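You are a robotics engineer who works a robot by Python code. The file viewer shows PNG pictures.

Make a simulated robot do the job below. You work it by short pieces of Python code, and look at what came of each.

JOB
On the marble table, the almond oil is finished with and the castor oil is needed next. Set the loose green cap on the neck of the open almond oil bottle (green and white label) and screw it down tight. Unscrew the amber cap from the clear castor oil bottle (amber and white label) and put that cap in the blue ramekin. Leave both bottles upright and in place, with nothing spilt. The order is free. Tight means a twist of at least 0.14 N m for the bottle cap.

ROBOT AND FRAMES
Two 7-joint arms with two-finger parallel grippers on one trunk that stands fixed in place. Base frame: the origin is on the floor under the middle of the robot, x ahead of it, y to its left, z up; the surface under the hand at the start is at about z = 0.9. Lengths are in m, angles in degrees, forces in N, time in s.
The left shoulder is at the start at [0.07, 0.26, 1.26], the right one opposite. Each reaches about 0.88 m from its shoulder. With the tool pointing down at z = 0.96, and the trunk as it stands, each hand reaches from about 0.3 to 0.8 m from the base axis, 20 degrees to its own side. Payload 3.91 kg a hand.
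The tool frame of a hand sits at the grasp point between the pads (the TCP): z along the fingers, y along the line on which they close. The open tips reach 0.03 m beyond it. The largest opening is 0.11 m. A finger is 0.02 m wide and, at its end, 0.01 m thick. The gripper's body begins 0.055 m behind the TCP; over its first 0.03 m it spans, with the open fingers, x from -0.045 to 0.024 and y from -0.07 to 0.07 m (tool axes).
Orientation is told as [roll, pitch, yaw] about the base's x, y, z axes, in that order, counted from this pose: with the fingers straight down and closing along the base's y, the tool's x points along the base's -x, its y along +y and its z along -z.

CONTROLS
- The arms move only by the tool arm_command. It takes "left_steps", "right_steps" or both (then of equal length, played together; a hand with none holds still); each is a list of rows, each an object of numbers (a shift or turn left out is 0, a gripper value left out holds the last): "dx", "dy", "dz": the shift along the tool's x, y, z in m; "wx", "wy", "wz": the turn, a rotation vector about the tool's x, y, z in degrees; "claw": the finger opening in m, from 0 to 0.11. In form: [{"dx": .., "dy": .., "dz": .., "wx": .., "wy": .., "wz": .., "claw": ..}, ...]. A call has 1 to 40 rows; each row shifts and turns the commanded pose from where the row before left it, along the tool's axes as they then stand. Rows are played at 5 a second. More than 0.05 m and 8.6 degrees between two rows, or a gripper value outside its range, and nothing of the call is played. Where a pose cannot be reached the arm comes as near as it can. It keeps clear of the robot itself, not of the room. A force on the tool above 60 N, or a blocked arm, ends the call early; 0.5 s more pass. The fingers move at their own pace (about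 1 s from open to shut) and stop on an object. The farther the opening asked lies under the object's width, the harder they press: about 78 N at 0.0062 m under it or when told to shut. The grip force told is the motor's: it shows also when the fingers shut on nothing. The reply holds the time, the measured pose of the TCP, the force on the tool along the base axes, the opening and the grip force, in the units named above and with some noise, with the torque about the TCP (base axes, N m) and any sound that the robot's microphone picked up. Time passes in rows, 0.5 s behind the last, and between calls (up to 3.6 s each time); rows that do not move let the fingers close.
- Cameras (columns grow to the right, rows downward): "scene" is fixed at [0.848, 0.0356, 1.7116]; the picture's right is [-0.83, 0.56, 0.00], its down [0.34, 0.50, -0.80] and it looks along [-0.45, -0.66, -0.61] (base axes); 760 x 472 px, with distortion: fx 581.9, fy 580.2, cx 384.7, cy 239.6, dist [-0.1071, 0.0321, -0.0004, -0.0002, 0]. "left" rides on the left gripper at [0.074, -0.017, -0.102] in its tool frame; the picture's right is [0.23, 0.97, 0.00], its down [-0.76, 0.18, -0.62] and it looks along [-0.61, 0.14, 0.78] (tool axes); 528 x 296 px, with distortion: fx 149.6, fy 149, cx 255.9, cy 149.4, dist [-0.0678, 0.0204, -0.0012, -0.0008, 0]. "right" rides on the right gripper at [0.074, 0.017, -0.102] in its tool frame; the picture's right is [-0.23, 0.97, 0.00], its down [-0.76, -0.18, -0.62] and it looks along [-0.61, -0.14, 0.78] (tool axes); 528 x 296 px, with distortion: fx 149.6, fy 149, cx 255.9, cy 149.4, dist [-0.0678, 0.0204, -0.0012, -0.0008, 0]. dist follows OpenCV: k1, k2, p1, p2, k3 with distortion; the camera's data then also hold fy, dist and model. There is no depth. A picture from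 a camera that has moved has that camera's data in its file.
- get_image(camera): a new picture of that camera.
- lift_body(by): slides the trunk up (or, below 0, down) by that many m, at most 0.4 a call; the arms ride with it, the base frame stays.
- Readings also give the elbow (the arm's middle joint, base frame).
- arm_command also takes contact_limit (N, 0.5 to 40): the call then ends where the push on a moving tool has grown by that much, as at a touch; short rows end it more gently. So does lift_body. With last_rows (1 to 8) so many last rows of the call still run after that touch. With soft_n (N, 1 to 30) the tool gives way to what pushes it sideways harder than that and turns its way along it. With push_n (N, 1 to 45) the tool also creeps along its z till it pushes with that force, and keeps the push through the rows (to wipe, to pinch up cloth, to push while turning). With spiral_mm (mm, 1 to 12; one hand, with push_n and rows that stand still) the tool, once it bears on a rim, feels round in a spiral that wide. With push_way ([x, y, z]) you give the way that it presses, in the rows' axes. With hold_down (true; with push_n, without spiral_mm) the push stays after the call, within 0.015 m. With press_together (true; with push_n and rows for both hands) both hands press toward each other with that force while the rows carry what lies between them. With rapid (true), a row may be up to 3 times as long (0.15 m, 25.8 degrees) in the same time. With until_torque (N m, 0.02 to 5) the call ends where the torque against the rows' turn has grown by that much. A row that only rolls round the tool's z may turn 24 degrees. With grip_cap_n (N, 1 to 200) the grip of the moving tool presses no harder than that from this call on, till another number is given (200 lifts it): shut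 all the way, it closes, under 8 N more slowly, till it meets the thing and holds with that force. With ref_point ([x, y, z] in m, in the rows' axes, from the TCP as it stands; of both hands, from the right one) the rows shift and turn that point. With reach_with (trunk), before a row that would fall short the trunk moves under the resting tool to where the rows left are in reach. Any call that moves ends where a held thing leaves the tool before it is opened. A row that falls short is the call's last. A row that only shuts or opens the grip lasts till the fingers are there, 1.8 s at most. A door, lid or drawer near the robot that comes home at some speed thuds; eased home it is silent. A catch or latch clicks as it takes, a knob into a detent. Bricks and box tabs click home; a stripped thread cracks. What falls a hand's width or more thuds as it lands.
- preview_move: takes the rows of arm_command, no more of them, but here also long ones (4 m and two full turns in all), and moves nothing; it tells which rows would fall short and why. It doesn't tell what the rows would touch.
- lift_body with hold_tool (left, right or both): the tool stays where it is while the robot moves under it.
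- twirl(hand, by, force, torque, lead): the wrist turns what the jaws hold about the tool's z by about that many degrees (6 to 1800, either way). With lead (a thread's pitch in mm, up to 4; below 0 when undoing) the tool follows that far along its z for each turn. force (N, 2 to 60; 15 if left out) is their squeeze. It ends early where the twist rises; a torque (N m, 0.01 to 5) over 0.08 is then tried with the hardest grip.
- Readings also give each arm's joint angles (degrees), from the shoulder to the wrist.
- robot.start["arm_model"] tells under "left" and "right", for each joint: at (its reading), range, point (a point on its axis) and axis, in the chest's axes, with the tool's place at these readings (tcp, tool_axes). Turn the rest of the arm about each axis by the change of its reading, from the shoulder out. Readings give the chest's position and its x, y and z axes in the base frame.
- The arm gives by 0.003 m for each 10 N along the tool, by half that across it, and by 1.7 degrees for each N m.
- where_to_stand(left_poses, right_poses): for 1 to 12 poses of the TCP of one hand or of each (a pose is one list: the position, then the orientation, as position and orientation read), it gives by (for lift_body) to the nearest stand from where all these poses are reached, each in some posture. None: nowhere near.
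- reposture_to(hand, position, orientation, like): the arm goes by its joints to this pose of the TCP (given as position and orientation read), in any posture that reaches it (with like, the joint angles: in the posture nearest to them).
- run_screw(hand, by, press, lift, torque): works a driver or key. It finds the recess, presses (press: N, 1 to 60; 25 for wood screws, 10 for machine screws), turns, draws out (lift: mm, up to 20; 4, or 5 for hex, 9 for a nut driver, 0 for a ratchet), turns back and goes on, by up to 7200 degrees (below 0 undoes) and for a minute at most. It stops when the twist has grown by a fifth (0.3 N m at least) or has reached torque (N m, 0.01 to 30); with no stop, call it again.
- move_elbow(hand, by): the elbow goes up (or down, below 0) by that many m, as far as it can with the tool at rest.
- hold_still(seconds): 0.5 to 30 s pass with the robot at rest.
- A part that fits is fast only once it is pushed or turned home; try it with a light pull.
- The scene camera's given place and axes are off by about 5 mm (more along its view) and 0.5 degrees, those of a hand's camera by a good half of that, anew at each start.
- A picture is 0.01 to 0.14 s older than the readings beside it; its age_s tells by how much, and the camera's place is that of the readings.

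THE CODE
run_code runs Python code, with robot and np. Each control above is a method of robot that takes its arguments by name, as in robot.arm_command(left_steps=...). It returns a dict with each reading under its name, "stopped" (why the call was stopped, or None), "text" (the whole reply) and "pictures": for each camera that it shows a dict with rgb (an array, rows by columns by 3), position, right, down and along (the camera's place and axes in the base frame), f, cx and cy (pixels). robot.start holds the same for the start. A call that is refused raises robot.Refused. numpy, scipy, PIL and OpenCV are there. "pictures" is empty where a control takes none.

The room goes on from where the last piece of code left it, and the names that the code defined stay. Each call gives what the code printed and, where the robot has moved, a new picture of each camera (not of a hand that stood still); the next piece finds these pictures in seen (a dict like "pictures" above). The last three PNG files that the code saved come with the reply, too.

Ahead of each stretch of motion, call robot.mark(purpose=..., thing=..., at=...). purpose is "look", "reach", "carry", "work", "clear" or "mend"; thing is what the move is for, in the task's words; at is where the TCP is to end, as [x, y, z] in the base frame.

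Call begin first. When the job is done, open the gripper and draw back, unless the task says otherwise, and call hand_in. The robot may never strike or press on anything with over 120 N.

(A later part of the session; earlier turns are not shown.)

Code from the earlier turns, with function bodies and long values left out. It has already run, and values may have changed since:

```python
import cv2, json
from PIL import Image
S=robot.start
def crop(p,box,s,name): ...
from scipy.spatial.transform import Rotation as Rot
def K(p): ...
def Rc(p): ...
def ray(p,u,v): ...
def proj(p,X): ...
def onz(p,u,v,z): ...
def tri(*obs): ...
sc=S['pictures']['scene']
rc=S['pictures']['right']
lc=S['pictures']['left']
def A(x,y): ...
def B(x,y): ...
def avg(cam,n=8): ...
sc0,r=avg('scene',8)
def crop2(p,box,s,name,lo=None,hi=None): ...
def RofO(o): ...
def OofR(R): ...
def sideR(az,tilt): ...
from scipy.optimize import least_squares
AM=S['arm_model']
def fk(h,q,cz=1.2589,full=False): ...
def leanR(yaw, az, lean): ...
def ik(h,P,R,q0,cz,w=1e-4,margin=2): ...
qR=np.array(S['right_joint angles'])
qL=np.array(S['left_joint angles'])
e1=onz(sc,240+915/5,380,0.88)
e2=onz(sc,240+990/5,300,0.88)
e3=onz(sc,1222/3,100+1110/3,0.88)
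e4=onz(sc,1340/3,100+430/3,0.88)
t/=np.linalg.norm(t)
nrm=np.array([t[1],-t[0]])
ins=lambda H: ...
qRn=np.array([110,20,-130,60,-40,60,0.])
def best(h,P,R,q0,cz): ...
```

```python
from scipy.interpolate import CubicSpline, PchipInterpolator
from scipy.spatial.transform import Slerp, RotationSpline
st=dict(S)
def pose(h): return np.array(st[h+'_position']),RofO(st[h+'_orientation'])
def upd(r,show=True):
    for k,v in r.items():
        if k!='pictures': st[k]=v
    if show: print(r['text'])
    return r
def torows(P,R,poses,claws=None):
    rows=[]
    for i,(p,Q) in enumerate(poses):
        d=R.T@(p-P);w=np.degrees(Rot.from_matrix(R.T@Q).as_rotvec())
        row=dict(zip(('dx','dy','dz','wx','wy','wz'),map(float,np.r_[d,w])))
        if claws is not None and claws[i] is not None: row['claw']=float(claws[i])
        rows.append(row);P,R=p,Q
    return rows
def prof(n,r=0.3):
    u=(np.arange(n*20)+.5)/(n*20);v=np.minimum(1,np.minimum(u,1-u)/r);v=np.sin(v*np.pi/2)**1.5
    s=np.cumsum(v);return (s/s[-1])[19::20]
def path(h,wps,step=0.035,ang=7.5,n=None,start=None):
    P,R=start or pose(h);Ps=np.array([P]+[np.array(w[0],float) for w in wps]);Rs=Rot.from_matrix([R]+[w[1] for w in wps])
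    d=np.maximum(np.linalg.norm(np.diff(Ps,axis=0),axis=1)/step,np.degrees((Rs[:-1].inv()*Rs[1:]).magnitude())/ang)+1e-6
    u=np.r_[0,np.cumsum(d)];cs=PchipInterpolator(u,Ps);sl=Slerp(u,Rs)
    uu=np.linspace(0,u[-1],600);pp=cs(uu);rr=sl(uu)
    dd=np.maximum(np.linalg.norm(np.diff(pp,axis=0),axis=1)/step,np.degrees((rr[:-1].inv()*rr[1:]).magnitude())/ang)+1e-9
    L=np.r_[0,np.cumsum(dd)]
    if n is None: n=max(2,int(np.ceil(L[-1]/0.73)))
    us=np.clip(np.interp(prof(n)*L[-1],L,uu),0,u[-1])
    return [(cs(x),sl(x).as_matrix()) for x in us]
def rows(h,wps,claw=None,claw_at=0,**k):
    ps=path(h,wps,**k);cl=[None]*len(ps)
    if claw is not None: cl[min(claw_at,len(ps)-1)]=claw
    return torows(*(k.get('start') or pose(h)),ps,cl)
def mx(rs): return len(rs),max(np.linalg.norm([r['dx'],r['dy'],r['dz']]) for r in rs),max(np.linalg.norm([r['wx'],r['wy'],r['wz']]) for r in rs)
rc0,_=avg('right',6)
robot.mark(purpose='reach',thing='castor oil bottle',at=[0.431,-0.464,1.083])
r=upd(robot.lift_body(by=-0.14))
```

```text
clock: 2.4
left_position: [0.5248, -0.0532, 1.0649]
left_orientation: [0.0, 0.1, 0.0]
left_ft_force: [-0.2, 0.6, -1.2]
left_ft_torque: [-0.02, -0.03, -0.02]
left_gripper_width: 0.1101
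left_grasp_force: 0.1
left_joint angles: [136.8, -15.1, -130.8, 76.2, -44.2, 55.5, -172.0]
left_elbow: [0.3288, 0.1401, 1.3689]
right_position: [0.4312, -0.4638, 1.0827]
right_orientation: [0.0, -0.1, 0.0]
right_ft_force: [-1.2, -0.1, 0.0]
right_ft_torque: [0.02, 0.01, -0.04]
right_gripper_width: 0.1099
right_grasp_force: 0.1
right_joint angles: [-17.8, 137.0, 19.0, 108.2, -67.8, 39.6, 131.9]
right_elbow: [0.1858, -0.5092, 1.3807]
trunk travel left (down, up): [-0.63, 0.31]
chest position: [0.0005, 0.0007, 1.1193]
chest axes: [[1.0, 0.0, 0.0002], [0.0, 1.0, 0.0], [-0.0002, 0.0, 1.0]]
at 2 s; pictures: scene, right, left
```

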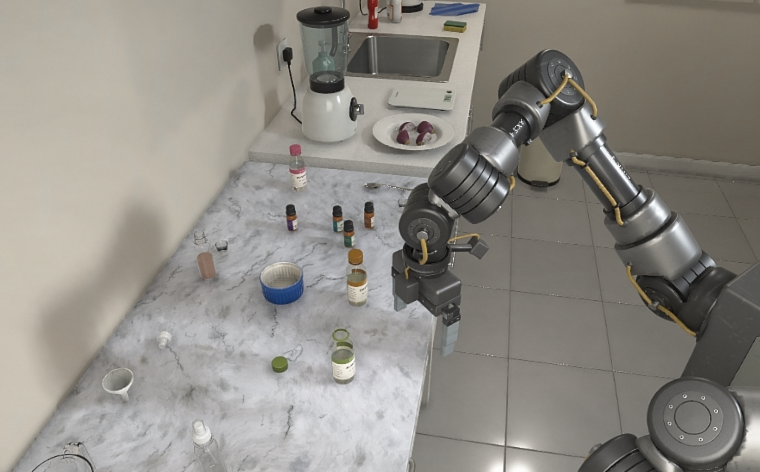

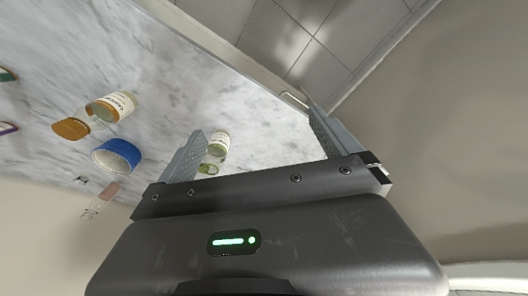

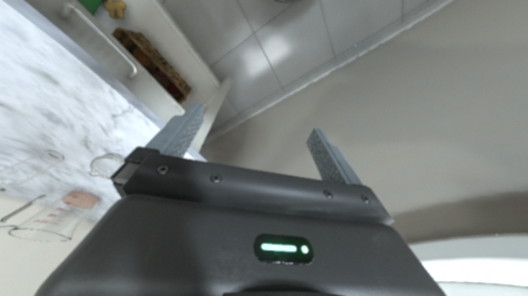

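```python
rc1,_=avg('right',6);lc1,_=avg('left',6);sc1,_=avg('scene',4)
cz=st['chest position'][2]
H=np.array([0.48,-0.35]);RL=sideR(-65,5);PLg=np.r_[H,0.96];PLpre=PLg-0.085*RL[:,2]
qL=np.array(st['left_joint angles']);qR=np.array(st['right_joint angles'])
print(best('left',PLg,RL,np.r_[qL[:6],-100],cz));m,qpre=best('left',PLpre,RL,np.r_[qL[:6],-100],cz);print(m,qpre)
for s in np.linspace(0,1,6):
    P,Q=fk('left',qL+(qpre-qL)*s,cz);print(P,Q[:,2],Q[:,0])
print('total turn',np.degrees(Rot.from_matrix(pose('left')[1].T@RL).magnitude()))
Y25=RofO([0,0,25])
ls=rows('left',[(PLpre,RL)]);print(mx(ls))
rs=rows('right',[([0.399,-0.729,1.062],Y25)],claw=0.06,claw_at=5,n=len(ls));print(mx(rs))
print(robot.preview_move(left_steps=ls,right_steps=rs))
q=qL
for p,Q in path('left',[(PLpre,RL)])[::3]:
    q,e,a=ik('left',p,Q,q,cz,margin=0);print(p,round(ins(p),3),q.round(0),round(e,4))
crop2(rc1,(180,115,250,190),12,'a.png')
```

```text
(8, array([  69.,  -15.,  -94.,   80.,    9.,  -31., -111.]))
16 [  83.   -7. -112.  101.   23.  -43. -100.]
[ 0.5248 -0.0518  1.0648] [ 0.0007  0.0003 -1.    ] [-1.     -0.0011 -0.0007]
[ 0.522  -0.1204  0.9819] [ 0.0305 -0.2517 -0.9673] [-0.9984 -0.054  -0.0174]
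[ 0.4902 -0.1974  0.9359] [ 0.0152 -0.5665 -0.8239] [-0.9726 -0.1995  0.1193]
[ 0.4538 -0.259   0.9327] [ 0.0363 -0.8287 -0.5585] [-0.8342 -0.3328  0.4397]
[ 0.4369 -0.2864  0.9549] [ 0.175  -0.9493 -0.261 ] [-0.4849 -0.3139  0.8163]
[ 0.4459 -0.2735  0.9692] [ 0.4274 -0.9002 -0.0839] [ 0.0401 -0.0738  0.9965]
total turn 133.28644510537305
(25, np.float64(0.013834879600466131), np.float64(7.265043182152019))
(25, np.float64(0.014605063801658992), np.float64(1.3626855250512617))
{'stopped': None, 'text': 'every row is in reach', 'every row is in reach': '', 'pictures': {}}
[ 0.5246 -0.0537  1.0647] -0.223 [ 137.  -15. -131.   76.  -44.   56. -172.] 0.0
[ 0.5199 -0.0665  1.059 ] -0.217 [ 133.  -12. -126.   76.  -44.   54. -166.] 0.0
[ 0.5087 -0.0973  1.0454] -0.204 [ 125.   -6. -116.   78.  -43.   47. -151.] 0.0
[ 0.4955 -0.1332  1.0294] -0.188 [ 113.    1. -102.   84.  -42.   33. -134.] 0.0
[ 0.4823 -0.1692  1.0135] -0.172 [ 100.    6.  -92.   92.  -37.   14. -121.] 0.0
[ 0.4691 -0.2052  0.9976] -0.156 [  89.    6.  -89.   99.  -27.   -6. -111.] 0.0
[ 0.4561 -0.2408  0.9818] -0.14 [  76.    3.  -88.  103.  -13.  -26. -109.] 0.0
[ 0.4467 -0.2665  0.9704] -0.128 [  67.   -2.  -90.  102.    3.  -38. -116.] 0.0
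[ 0.4442 -0.2733  0.9674] -0.125 [  64.   -4.  -91.  102.    9.  -40. -119.] 0.0
at 2 s; pictures: scene, a.png
```

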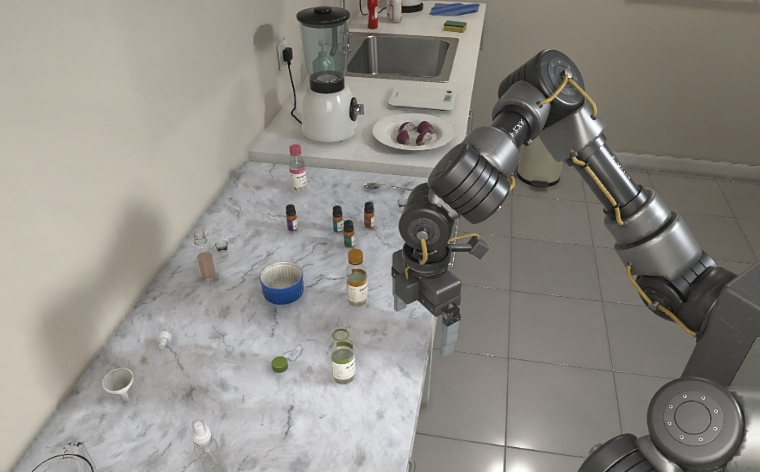

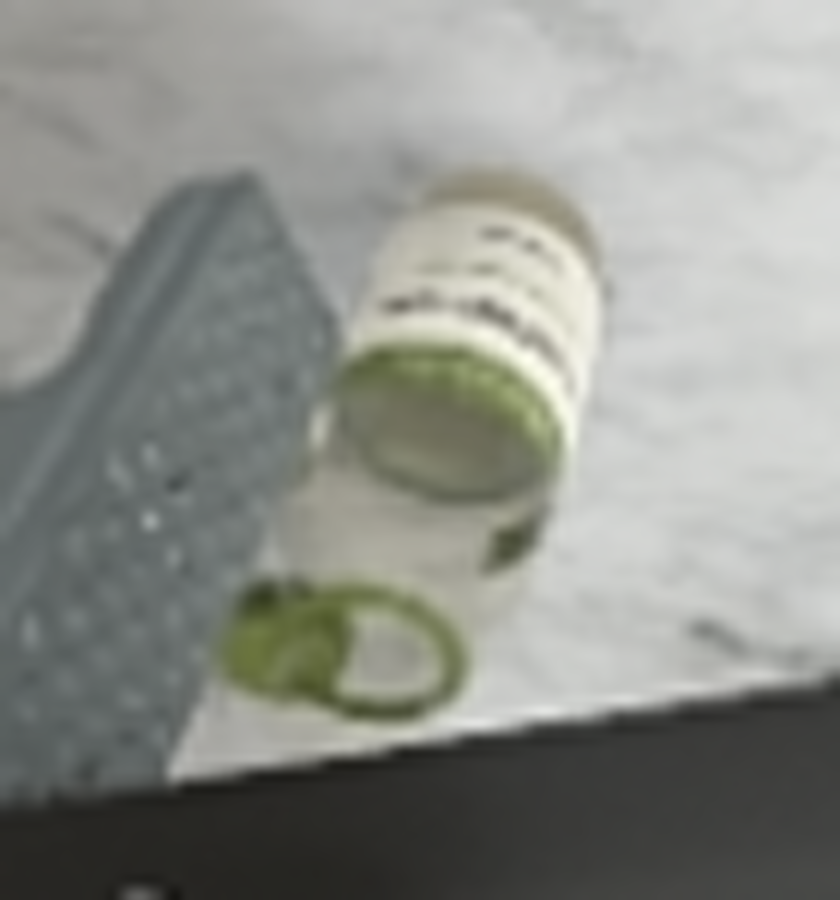

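```python
ls[12]['claw']=0.075
robot.mark(purpose='reach',thing='amber cap of the castor oil bottle',at=[0.399,-0.729,1.062])
r=upd(robot.arm_command(left_steps=ls,right_steps=rs))
rc2,r_=avg('right',6);sc2,_=avg('scene',4)
print(r_.keys())
crop2(rc2,(190,60,340,190),7,'a.png')
crop2(sc2,(310,190,410,320),8,'b.png')
```

```text
clock: 7.6
left_position: [0.4439, -0.2722, 0.9652]
left_orientation: [0.1, 84.8, 115.1]
left_ft_force: [0.6, 0.1, -0.2]
left_ft_torque: [-0.02, -0.01, -0.02]
left_gripper_width: 0.075
left_grasp_force: 0.1
left_joint angles: [65.9, -3.6, -93.1, 101.6, 10.5, -39.9, -117.0]
left_elbow: [0.4128, 0.207, 0.9644]
right_position: [0.3998, -0.7283, 1.062]
right_orientation: [0.0, -0.1, 24.8]
right_ft_force: [-0.6, -0.9, 0.4]
right_ft_torque: [-0.01, 0.01, 0.03]
right_gripper_width: 0.0602
right_grasp_force: 0.1
right_joint angles: [-26.5, 133.7, -14.4, 64.6, -62.1, 54.4, 59.5]
right_elbow: [0.2114, -0.5365, 1.3337]
left joints allow a turn about the tool's z of: [100.0, -130.0]
right joints allow a turn about the tool's z of: [120.0, -280.0]
trunk travel left (down, up): [-0.63, 0.31]
chest position: [0.0007, 0.0004, 1.1193]
chest axes: [[1.0, 0.0, 0.0], [0.0, 1.0, 0.0002], [0.0, -0.0002, 1.0]]
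dict_keys(['stopped', 'text', 'taken', 'pictures'])
at 8 s; pictures: scene, right, left, a.png, b.png
```

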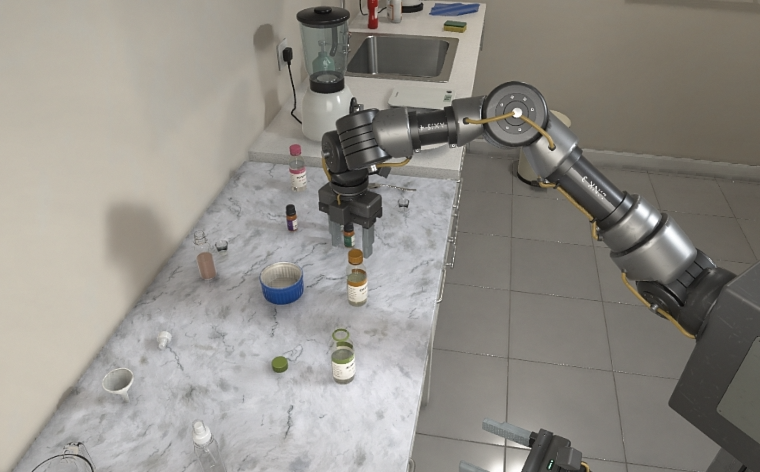

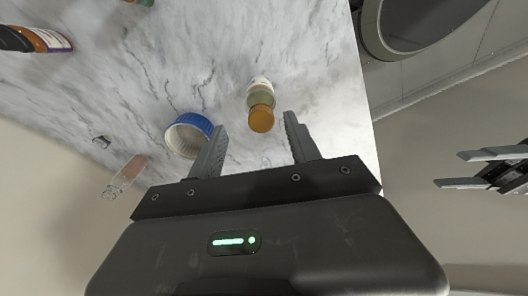

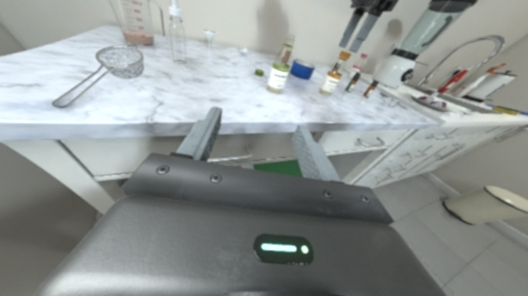

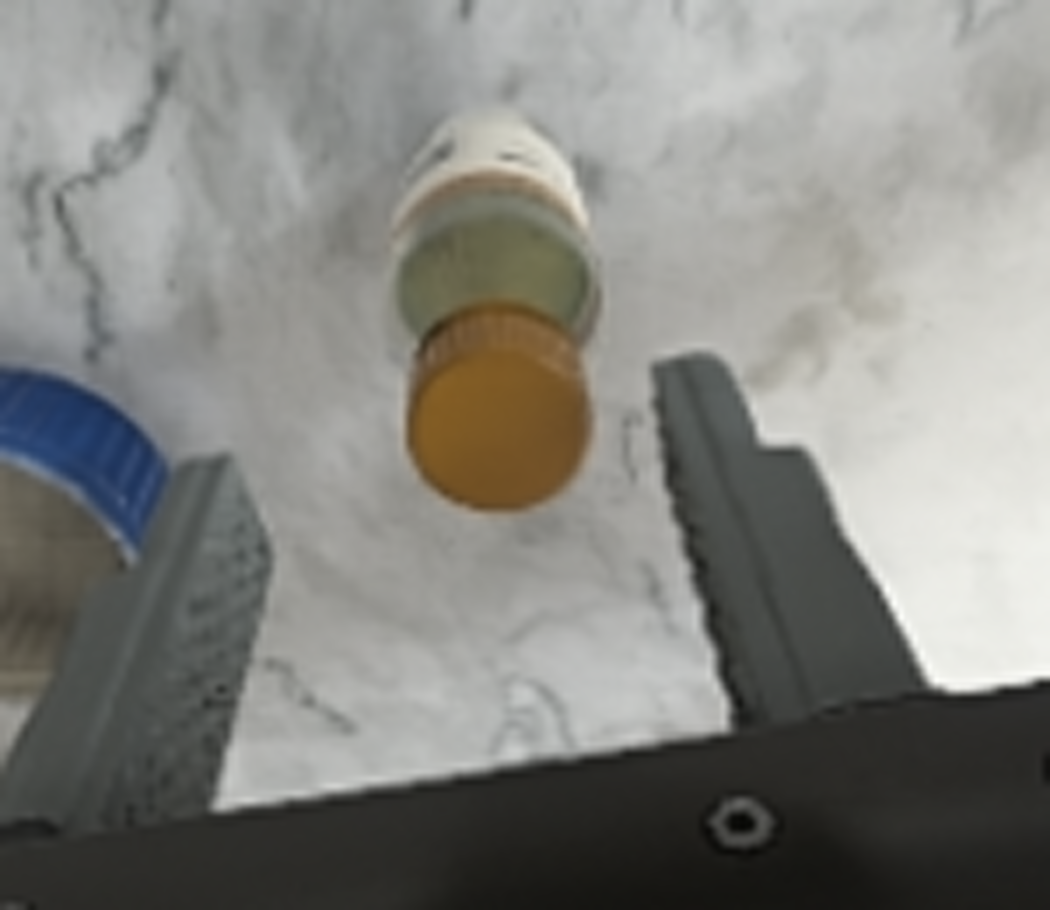

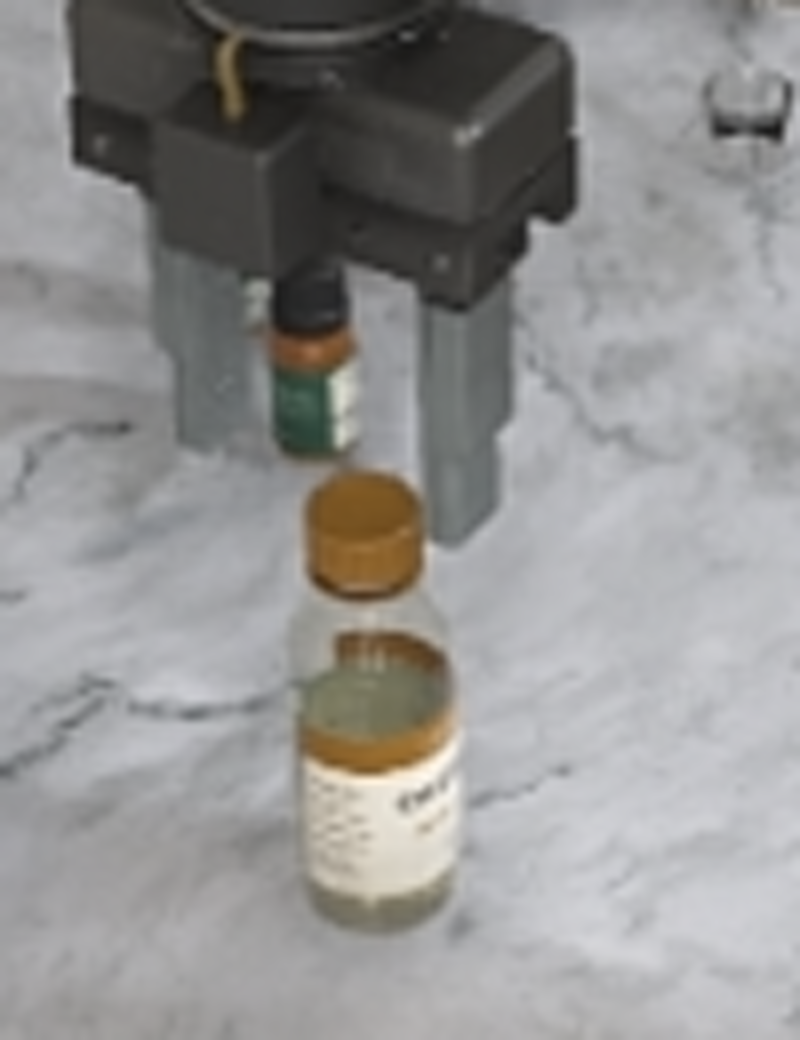

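```python
lc2,_=avg('left',6)
PR2=pose('right');PL2=pose('left')
def tips(PR,w,z=0.03):
    P,R=PR;o=[]
    for s in(-1,1):
        o.append(np.array([P+R@np.array([x,s*y,z]) for x,y in[(.01,w/2),(-.01,w/2),(-.01,w/2+.01),(.01,w/2+.01),(.01,w/2)]]))
    return o
def circ(c,r,R=np.eye(3),n=48):
    a=np.linspace(0,2*np.pi,n);return np.array(c)+r*(np.outer(np.cos(a),R[:,0])+np.outer(np.sin(a),R[:,1]))
def over(p,box,s,name,lines=(),cam=None,lo=None,hi=None):
    a=np.ascontiguousarray(crop2(p,box,s,None,lo,hi))
    for L in lines:
        uv=(proj(cam or p,L)-box[:2]+.5)*s-.5
        cv2.polylines(a,[(uv*16).round().astype(np.int32)],False,(255,0,0),1,cv2.LINE_AA,4)
    if name: Image.fromarray(a).save(name)
    return a
over(rc2,(205,95,310,150),12,'a.png',tips(PR2,.0602))
over(sc2,(325,230,385,275),18,'b.png',tips(PR2,.0602))
over(lc2,(195,0,405,150),7,'c.png',tips(PL2,.075)+tips(PR2,.0602))
```

```text
at 8 s; pictures: a.png, b.png, c.png
```

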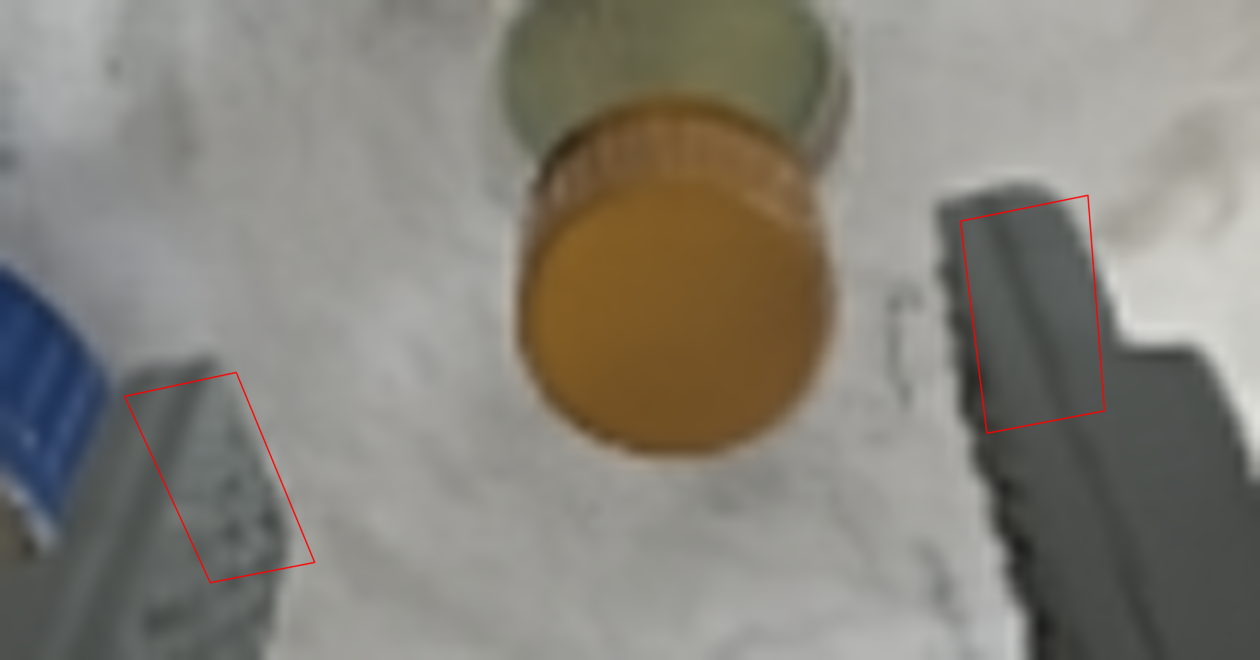

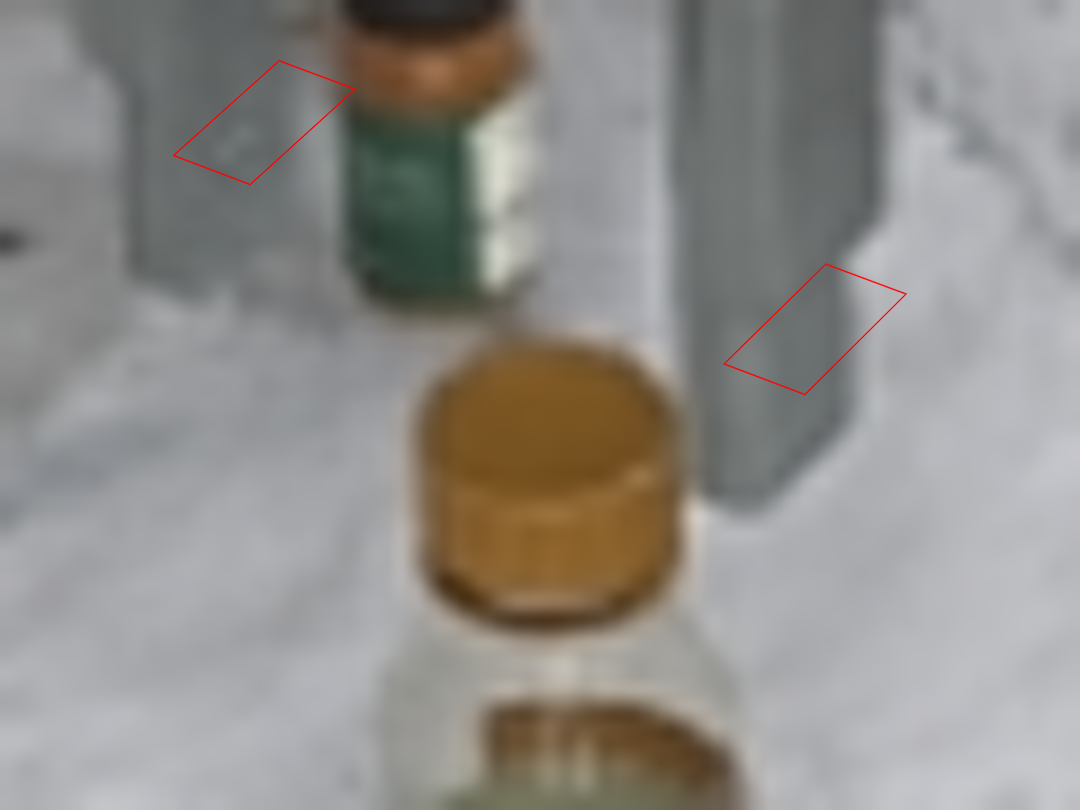

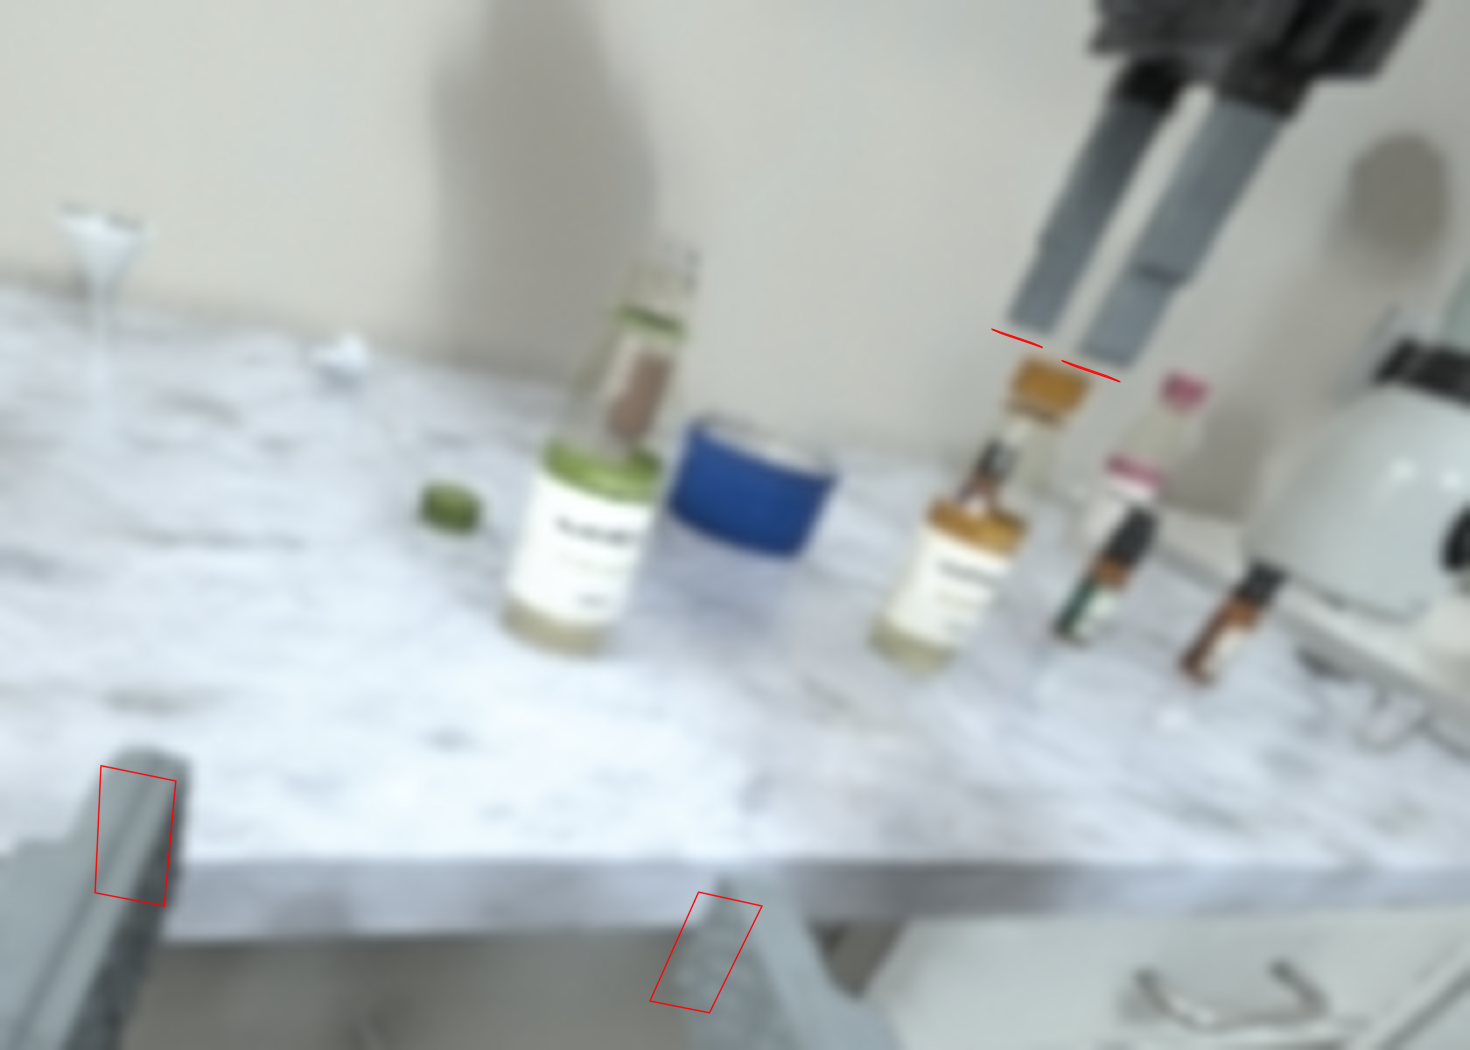

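```python
CAL={'scene':np.zeros(6),'right':np.zeros(6),'left':np.zeros(6)}
for p in(sc,sc0,sc1,sc2):p['cam']='scene'
for p in(rc,rc0,rc1,rc2):p['cam']='right'
for p in(lc,lc1,lc2):p['cam']='left'
def C(p,cal=None):
    d=(cal or CAL)[p['cam']];R=Rc(p);q=dict(p);q['position']=p['position']+R@d[:3];R=R@Rot.from_rotvec(d[3:]).as_matrix()
    q['right'],q['down'],q['along']=R.T;return q
def px(box,s,x,y): return np.array([box[0]+(x+.5)/s-.5,box[1]+(y+.5)/s-.5])
def tp(PR,x,y,z=.03): return PR[0]+PR[1]@np.array([x,y,z])
known=[(rc2,tp(PR2,.01,-.0301),px((205,95),12,214,355),.4),(rc2,tp(PR2,-.01,-.0301),px((205,95),12,291,540),.5),(rc2,tp(PR2,.01,.0301),px((205,95),12,934,203),.4),
 (sc2,tp(PR2,-.01,-.0301),px((325,230),18,205,305),.5),(sc2,tp(PR2,-.01,.0401),px((325,230),18,757,522),.5),(sc2,tp(PR2,.01,.0401),px((325,230),18,858,420),.5),
 (lc2,tp(PL2,.01,-.0375),px((195,0),7,191,757),.6),(lc2,tp(PL2,.01,.0375),px((195,0),7,719,873),.8),
 (lc2,tp(PR2,0,-.035),px((195,0),7,1031,327),.5),(lc2,tp(PR2,0,.035),px((195,0),7,1105,361),.5)]
PR1=(np.array([0.4312,-0.4638,1.0827]),RofO([0,-.05,0]))
known+=[(rc1,tp(PR1,.01,-.055),px((180,115),12,252,170),.4),(rc1,tp(PR1,-.01,-.055),px((180,115),12,345,335),.6)]
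free={'amber':[(sc0,np.array(A(577,368)[1:]),.5),(rc0,np.array(B(229,326)[1:]),.5),(rc2,px((205,95),12,677,320),.4),(lc2,px((195,0),7,1057,364),.7)],
 'ring':[(sc0,np.array(A(503,775)[1:]),.3),(rc0,np.array(B(868,551)[1:]),.3),(rc1,px((180,115),12,368,652),.5),(lc2,px((195,0),7,650,320),.5)],
 'gcap':[(sc0,np.array(A(199,922)[1:]),.3),(rc0,np.array(B(802,625)[1:]),.3),(lc2,px((195,0),7,450,508),.4)]}
X0={k:tri(*[(p,*uv) for p,uv,s in v])[0] for k,v in free.items()}
pairs=[];ZT=0.885
def BA():
    global ZT
    ks=list(free)
    def f(x):
        cal={'scene':x[:6],'right':x[6:12],'left':x[12:18]};z=x[18];r=[x[:3]/[.004,.004,.007],x[3:6]/np.radians(.4),x[6:9]/.002,x[9:12]/np.radians(.25),x[12:15]/.002,x[15:18]/np.radians(.25),[(z-.885)/.02]]
        for p,X,uv,s in known:r.append((proj(C(p,cal),X)[0]-uv)/s)
        for i,k in enumerate(ks):
            for p,uv,s in free[k]:r.append((proj(C(p,cal),x[19+3*i:22+3*i])[0]-uv)/s)
        for p,q,n1,uv in pairs:
            c=C(p,cal);d=n1@Rc(c).T;X=c['position']+d*((z-c['position'][2])/d[:,2])[:,None]
            r.append(((proj(C(q,cal),X)-uv)/.5).ravel())
        return np.concatenate(r)
    x0=np.r_[CAL['scene'],CAL['right'],CAL['left'],ZT,np.concatenate([X0[k] for k in ks])]
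    s=least_squares(f,x0,x_scale=.002,loss='soft_l1');x=s.x
    CAL.update(scene=x[:6],right=x[6:12],left=x[12:18]);ZT=x[18]
    sd=np.sqrt(np.diag(np.linalg.inv(s.jac.T@s.jac)))
    for i,k in enumerate(ks):X0[k]=x[19+3*i:22+3*i]
    print('rms',np.sqrt(np.mean(s.fun**2)),'ZT',ZT,sd[18:]);print({k:np.r_[v[:3]*1e3,np.degrees(v[3:])].round(2) for k,v in CAL.items()},X0)
BA()
def match(p,q,res=0.0015,hw=16):
    cp,cq=C(p),C(q);o=[]
    g=lambda p:p['f32'].mean(2).astype(np.float32)
    gp,gq=g(p),g(q)
    def warp(c,im,X,h):
        a=np.arange(-h,h+1)*res;G=np.stack(np.meshgrid(a,a),-1).reshape(-1,2)+X
        G=np.c_[G,np.full(len(G),ZT)];cc=(G-c['position'])@Rc(c)
        if cc[:,2].min()<.05 or (np.hypot(cc[:,0],cc[:,1])/cc[:,2]).max()>1.6:return None
        uv=proj(c,G).astype(np.float32).reshape(2*h+1,2*h+1,2)
        if uv.min()<1 or uv[...,0].max()>im.shape[1]-2 or uv[...,1].max()>im.shape[0]-2:return None
        w=cv2.remap(im,uv[...,0],uv[...,1],cv2.INTER_CUBIC);return cv2.GaussianBlur(w,(0,0),1)-cv2.GaussianBlur(w,(0,0),6)
    for a in np.arange(-.45,.35,.04):
        for b in np.arange(.04,.45,.04):
            X=e1[:2]+t*a+nrm*b;w1=warp(cp,gp,X,hw+4);w2=warp(cq,gq,X,hw+4)
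            if w1 is None or w2 is None:continue
            m=cv2.matchTemplate(w2,w1[4:-4,4:-4],cv2.TM_CCOEFF_NORMED);j,i=np.unravel_index(m.argmax(),m.shape)
            if m.max()<.8 or not(0<i<8 and 0<j<8):continue
            sp=lambda a,b,c:(a-c)/(2*(a-2*b+c))
            d=np.array([i-4+sp(*m[j,i-1:i+2]),j-4+sp(*m[j-1:j+2,i])])*res
            n1=(np.r_[X,ZT]-cp['position'])@Rc(cp);o.append(np.r_[n1,proj(cq,np.r_[X+d,ZT])[0]])
    o=np.array(o).reshape(-1,5);print('matches',len(o));return (p,q,o[:,:3],o[:,3:])
for it in range(2):
    pairs=[m for m in(match(sc0,rc0),match(sc1,rc1),match(sc2,rc2)) if len(m[2])];BA()
```

```text
rms 0.6794684653583237 ZT 0.885 [0.02   0.0006 0.0005 0.0011 0.0008 0.0011 0.001  0.0011 0.002  0.0017]
{'scene': array([ 1.91, -1.51, -4.74,  0.59,  0.17, -0.08]), 'right': array([ 2.59,  1.68, -1.49, -0.  , -0.25, -0.07]), 'left': array([-2.04,  2.17,  1.74, -0.13, -0.16, -0.11])} {'amber': array([ 0.397 , -0.7214,  1.0232]), 'ring': array([ 0.5236, -0.5659,  1.0068]), 'gcap': array([ 0.6076, -0.6503,  0.9057])}
matches 0
matches 0
matches 0
rms 0.6794684639020991 ZT 0.885 [0.02   0.0006 0.0005 0.0011 0.0008 0.0011 0.001  0.0011 0.002  0.0017]
{'scene': array([ 1.91, -1.51, -4.74,  0.59,  0.17, -0.08]), 'right': array([ 2.59,  1.68, -1.49, -0.  , -0.25, -0.07]), 'left': array([-2.04,  2.17,  1.74, -0.13, -0.16, -0.11])} {'amber': array([ 0.397 , -0.7214,  1.0232]), 'ring': array([ 0.5236, -0.5659,  1.0068]), 'gcap': array([ 0.6076, -0.6503,  0.9057])}
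matches 0
matches 0
matches 0
rms 0.6794684639020991 ZT 0.885 [0.02   0.0006 0.0005 0.0011 0.0008 0.0011 0.001  0.0011 0.002  0.0017]
{'scene': array([ 1.91, -1.51, -4.74,  0.59,  0.17, -0.08]), 'right': array([ 2.59,  1.68, -1.49, -0.  , -0.25, -0.07]), 'left': array([-2.04,  2.17,  1.74, -0.13, -0.16, -0.11])} {'amber': array([ 0.397 , -0.7214,  1.0232]), 'ring': array([ 0.5236, -0.5659,  1.0068]), 'gcap': array([ 0.6076, -0.6503,  0.9057])}
at 8 s; pictures: none, as the robot has not moved
```

```python
ZT=0.899
for it in range(3):
    pairs=[m for m in(match(sc0,rc0),match(sc1,rc1),match(sc2,rc2)) if len(m[2])];BA()
Xa=X0['amber'];Xr=X0['ring'];Xg=X0['gcap']
L=[circ(Xa,.0138),circ(Xa-[0,0,.018],.0138),circ([*Xa[:2],ZT],.0195),circ(Xr,.014),circ([*Xr[:2],ZT],.0195),circ([*Xg[:2],ZT],.0148),circ([*Xg[:2],ZT+.012],.0148)]
over(rc2,(205,70,310,150),12,'a.png',tips(PR2,.0602)+L[:3],C(rc2))
over(sc2,(260,235,385,390),8,'b.png',tips(PR2,.0602)+L,C(sc2))
over(lc2,(245,25,370,105),11,'c.png',tips(PR2,.0602)+L,C(lc2))
```

```text
matches 74
matches 32
matches 28
rms 0.44947139242315387 ZT 0.8981668971856558 [0.0006 0.0006 0.0005 0.0009 0.0006 0.0007 0.0008 0.0006 0.001  0.0012]
{'scene': array([-0.68, -7.8 , -8.19,  0.21,  0.31,  0.34]), 'right': array([ 3.03,  1.72, -3.27, -0.11, -0.31,  0.04]), 'left': array([-2.01,  2.16,  1.52, -0.17, -0.18, -0.16])} {'amber': array([ 0.3969, -0.7211,  1.0232]), 'ring': array([ 0.5247, -0.5668,  1.0062]), 'gcap': array([ 0.6092, -0.6523,  0.9045])}
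matches 75
matches 34
matches 29
rms 0.452750690509151 ZT 0.8981151204990404 [0.0006 0.0006 0.0005 0.0009 0.0006 0.0007 0.0008 0.0006 0.001  0.0012]
{'scene': array([-0.88, -8.05, -8.5 ,  0.2 ,  0.33,  0.37]), 'right': array([ 3.13,  1.69, -3.32, -0.13, -0.34,  0.06]), 'left': array([-2.02,  2.15,  1.53, -0.17, -0.17, -0.16])} {'amber': array([ 0.3968, -0.7211,  1.0233]), 'ring': array([ 0.5247, -0.567 ,  1.0061]), 'gcap': array([ 0.6092, -0.6525,  0.9044])}
matches 75
matches 34
matches 29
rms 0.45061953777840347 ZT 0.8980881900391104 [0.0006 0.0006 0.0005 0.0009 0.0006 0.0007 0.0008 0.0006 0.001  0.0012]
{'scene': array([-0.82, -8.  , -8.5 ,  0.2 ,  0.32,  0.38]), 'right': array([ 3.13,  1.69, -3.32, -0.13, -0.34,  0.05]), 'left': array([-2.02,  2.15,  1.53, -0.17, -0.17, -0.16])} {'amber': array([ 0.3968, -0.7211,  1.0233]), 'ring': array([ 0.5247, -0.567 ,  1.0061]), 'gcap': array([ 0.6092, -0.6526,  0.9043])}
at 8 s; pictures: a.png, b.png, c.png
```

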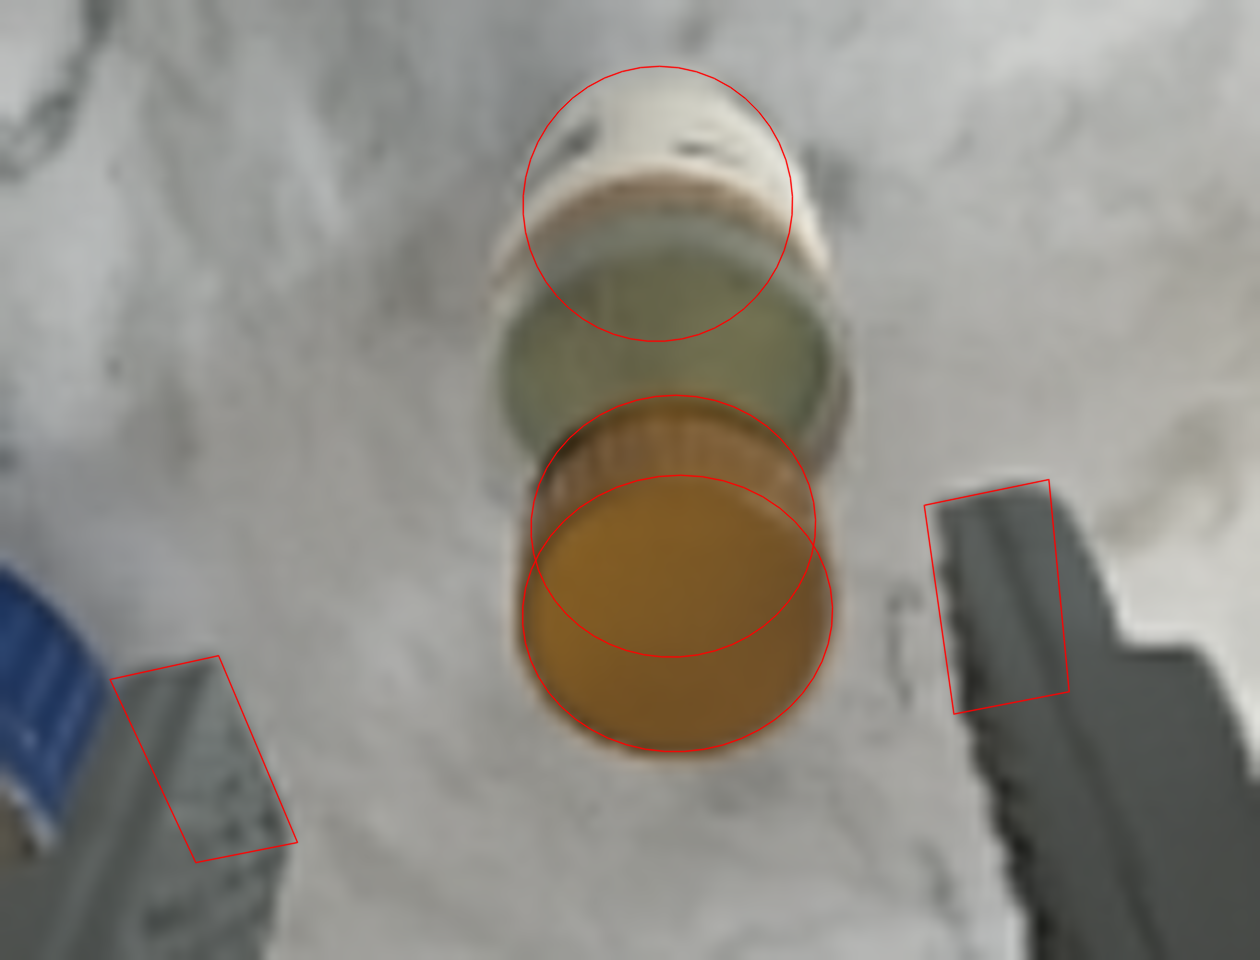

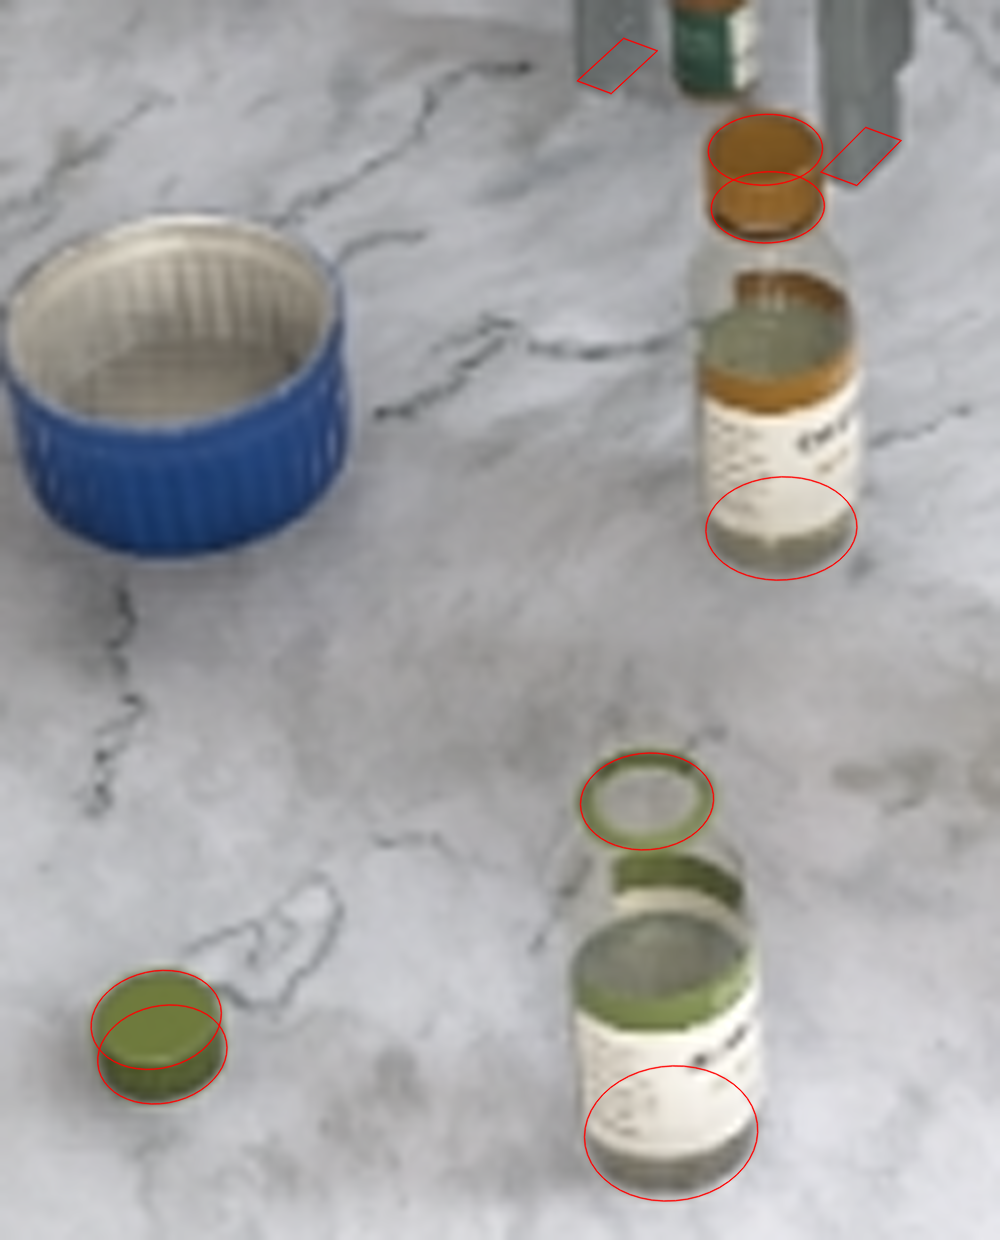

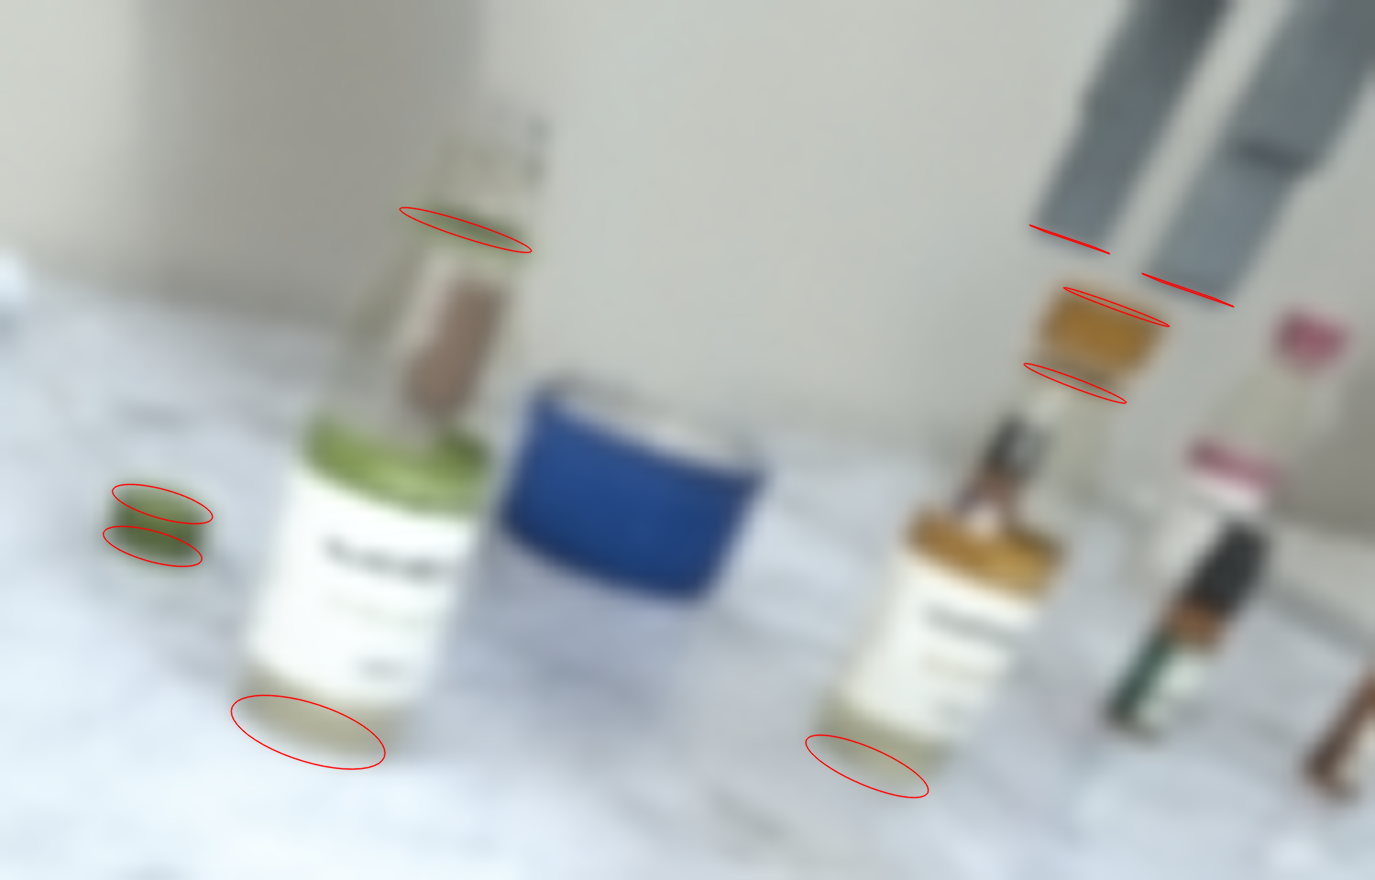

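```python
def shot(cam,n=5):
    p,_=avg(cam,n);p['cam']=cam;return p
def brief(r,hs=('right','left')):
    upd(r,False)
    skip=('elbow','chest axes','trunk travel')
    print('\n'.join(l for l in r['text'].split('\n') if not any(s in l.split(':')[0] for s in skip) and not any(l.startswith(h) for h in('right','left') if h not in hs)));print('stopped:',r['stopped']);return r
Pc=np.array([0.3970,-0.7213,1.0425])
robot.mark(purpose='reach',thing='amber cap of the castor oil bottle',at=Pc.tolist())
r=brief(robot.arm_command(right_steps=rows('right',[(Pc,Y25)],claw=0.042,claw_at=1,n=5)),('right',))
rc3=shot('right');sc3=shot('scene');lc3=shot('left');PR3=pose('right')
Xa=np.array([0.397,-0.7213,1.0238]);L=[circ(Xa,.014),circ(Xa-[0,0,.0128],.014)]
T=tips(PR3,st['right_gripper_width'])
over(rc3,(215,95,300,155),14,'a.png',T+L,C(rc3))
over(sc3,(330,235,380,280),18,'b.png',T+L,C(sc3))
over(lc3,(325,30,370,75),18,'c.png',T+L,C(lc3))
```

```text
clock: 9.0
right_position: [0.3955, -0.7215, 1.0434]
right_orientation: [0.0, -0.1, 24.8]
right_ft_force: [0.1, -0.7, 0.2]
right_ft_torque: [0.0, -0.01, 0.0]
right_gripper_width: 0.0423
right_grasp_force: 0.0
right_joint angles: [-24.4, 131.3, -12.7, 69.1, -62.1, 49.4, 62.0]
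right joints allow a turn about the tool's z of: [120.0, -280.0]
chest position: [0.0009, 0.0003, 1.1193]
stopped: None
at 9 s; pictures: scene, right, a.png, b.png, c.png
```

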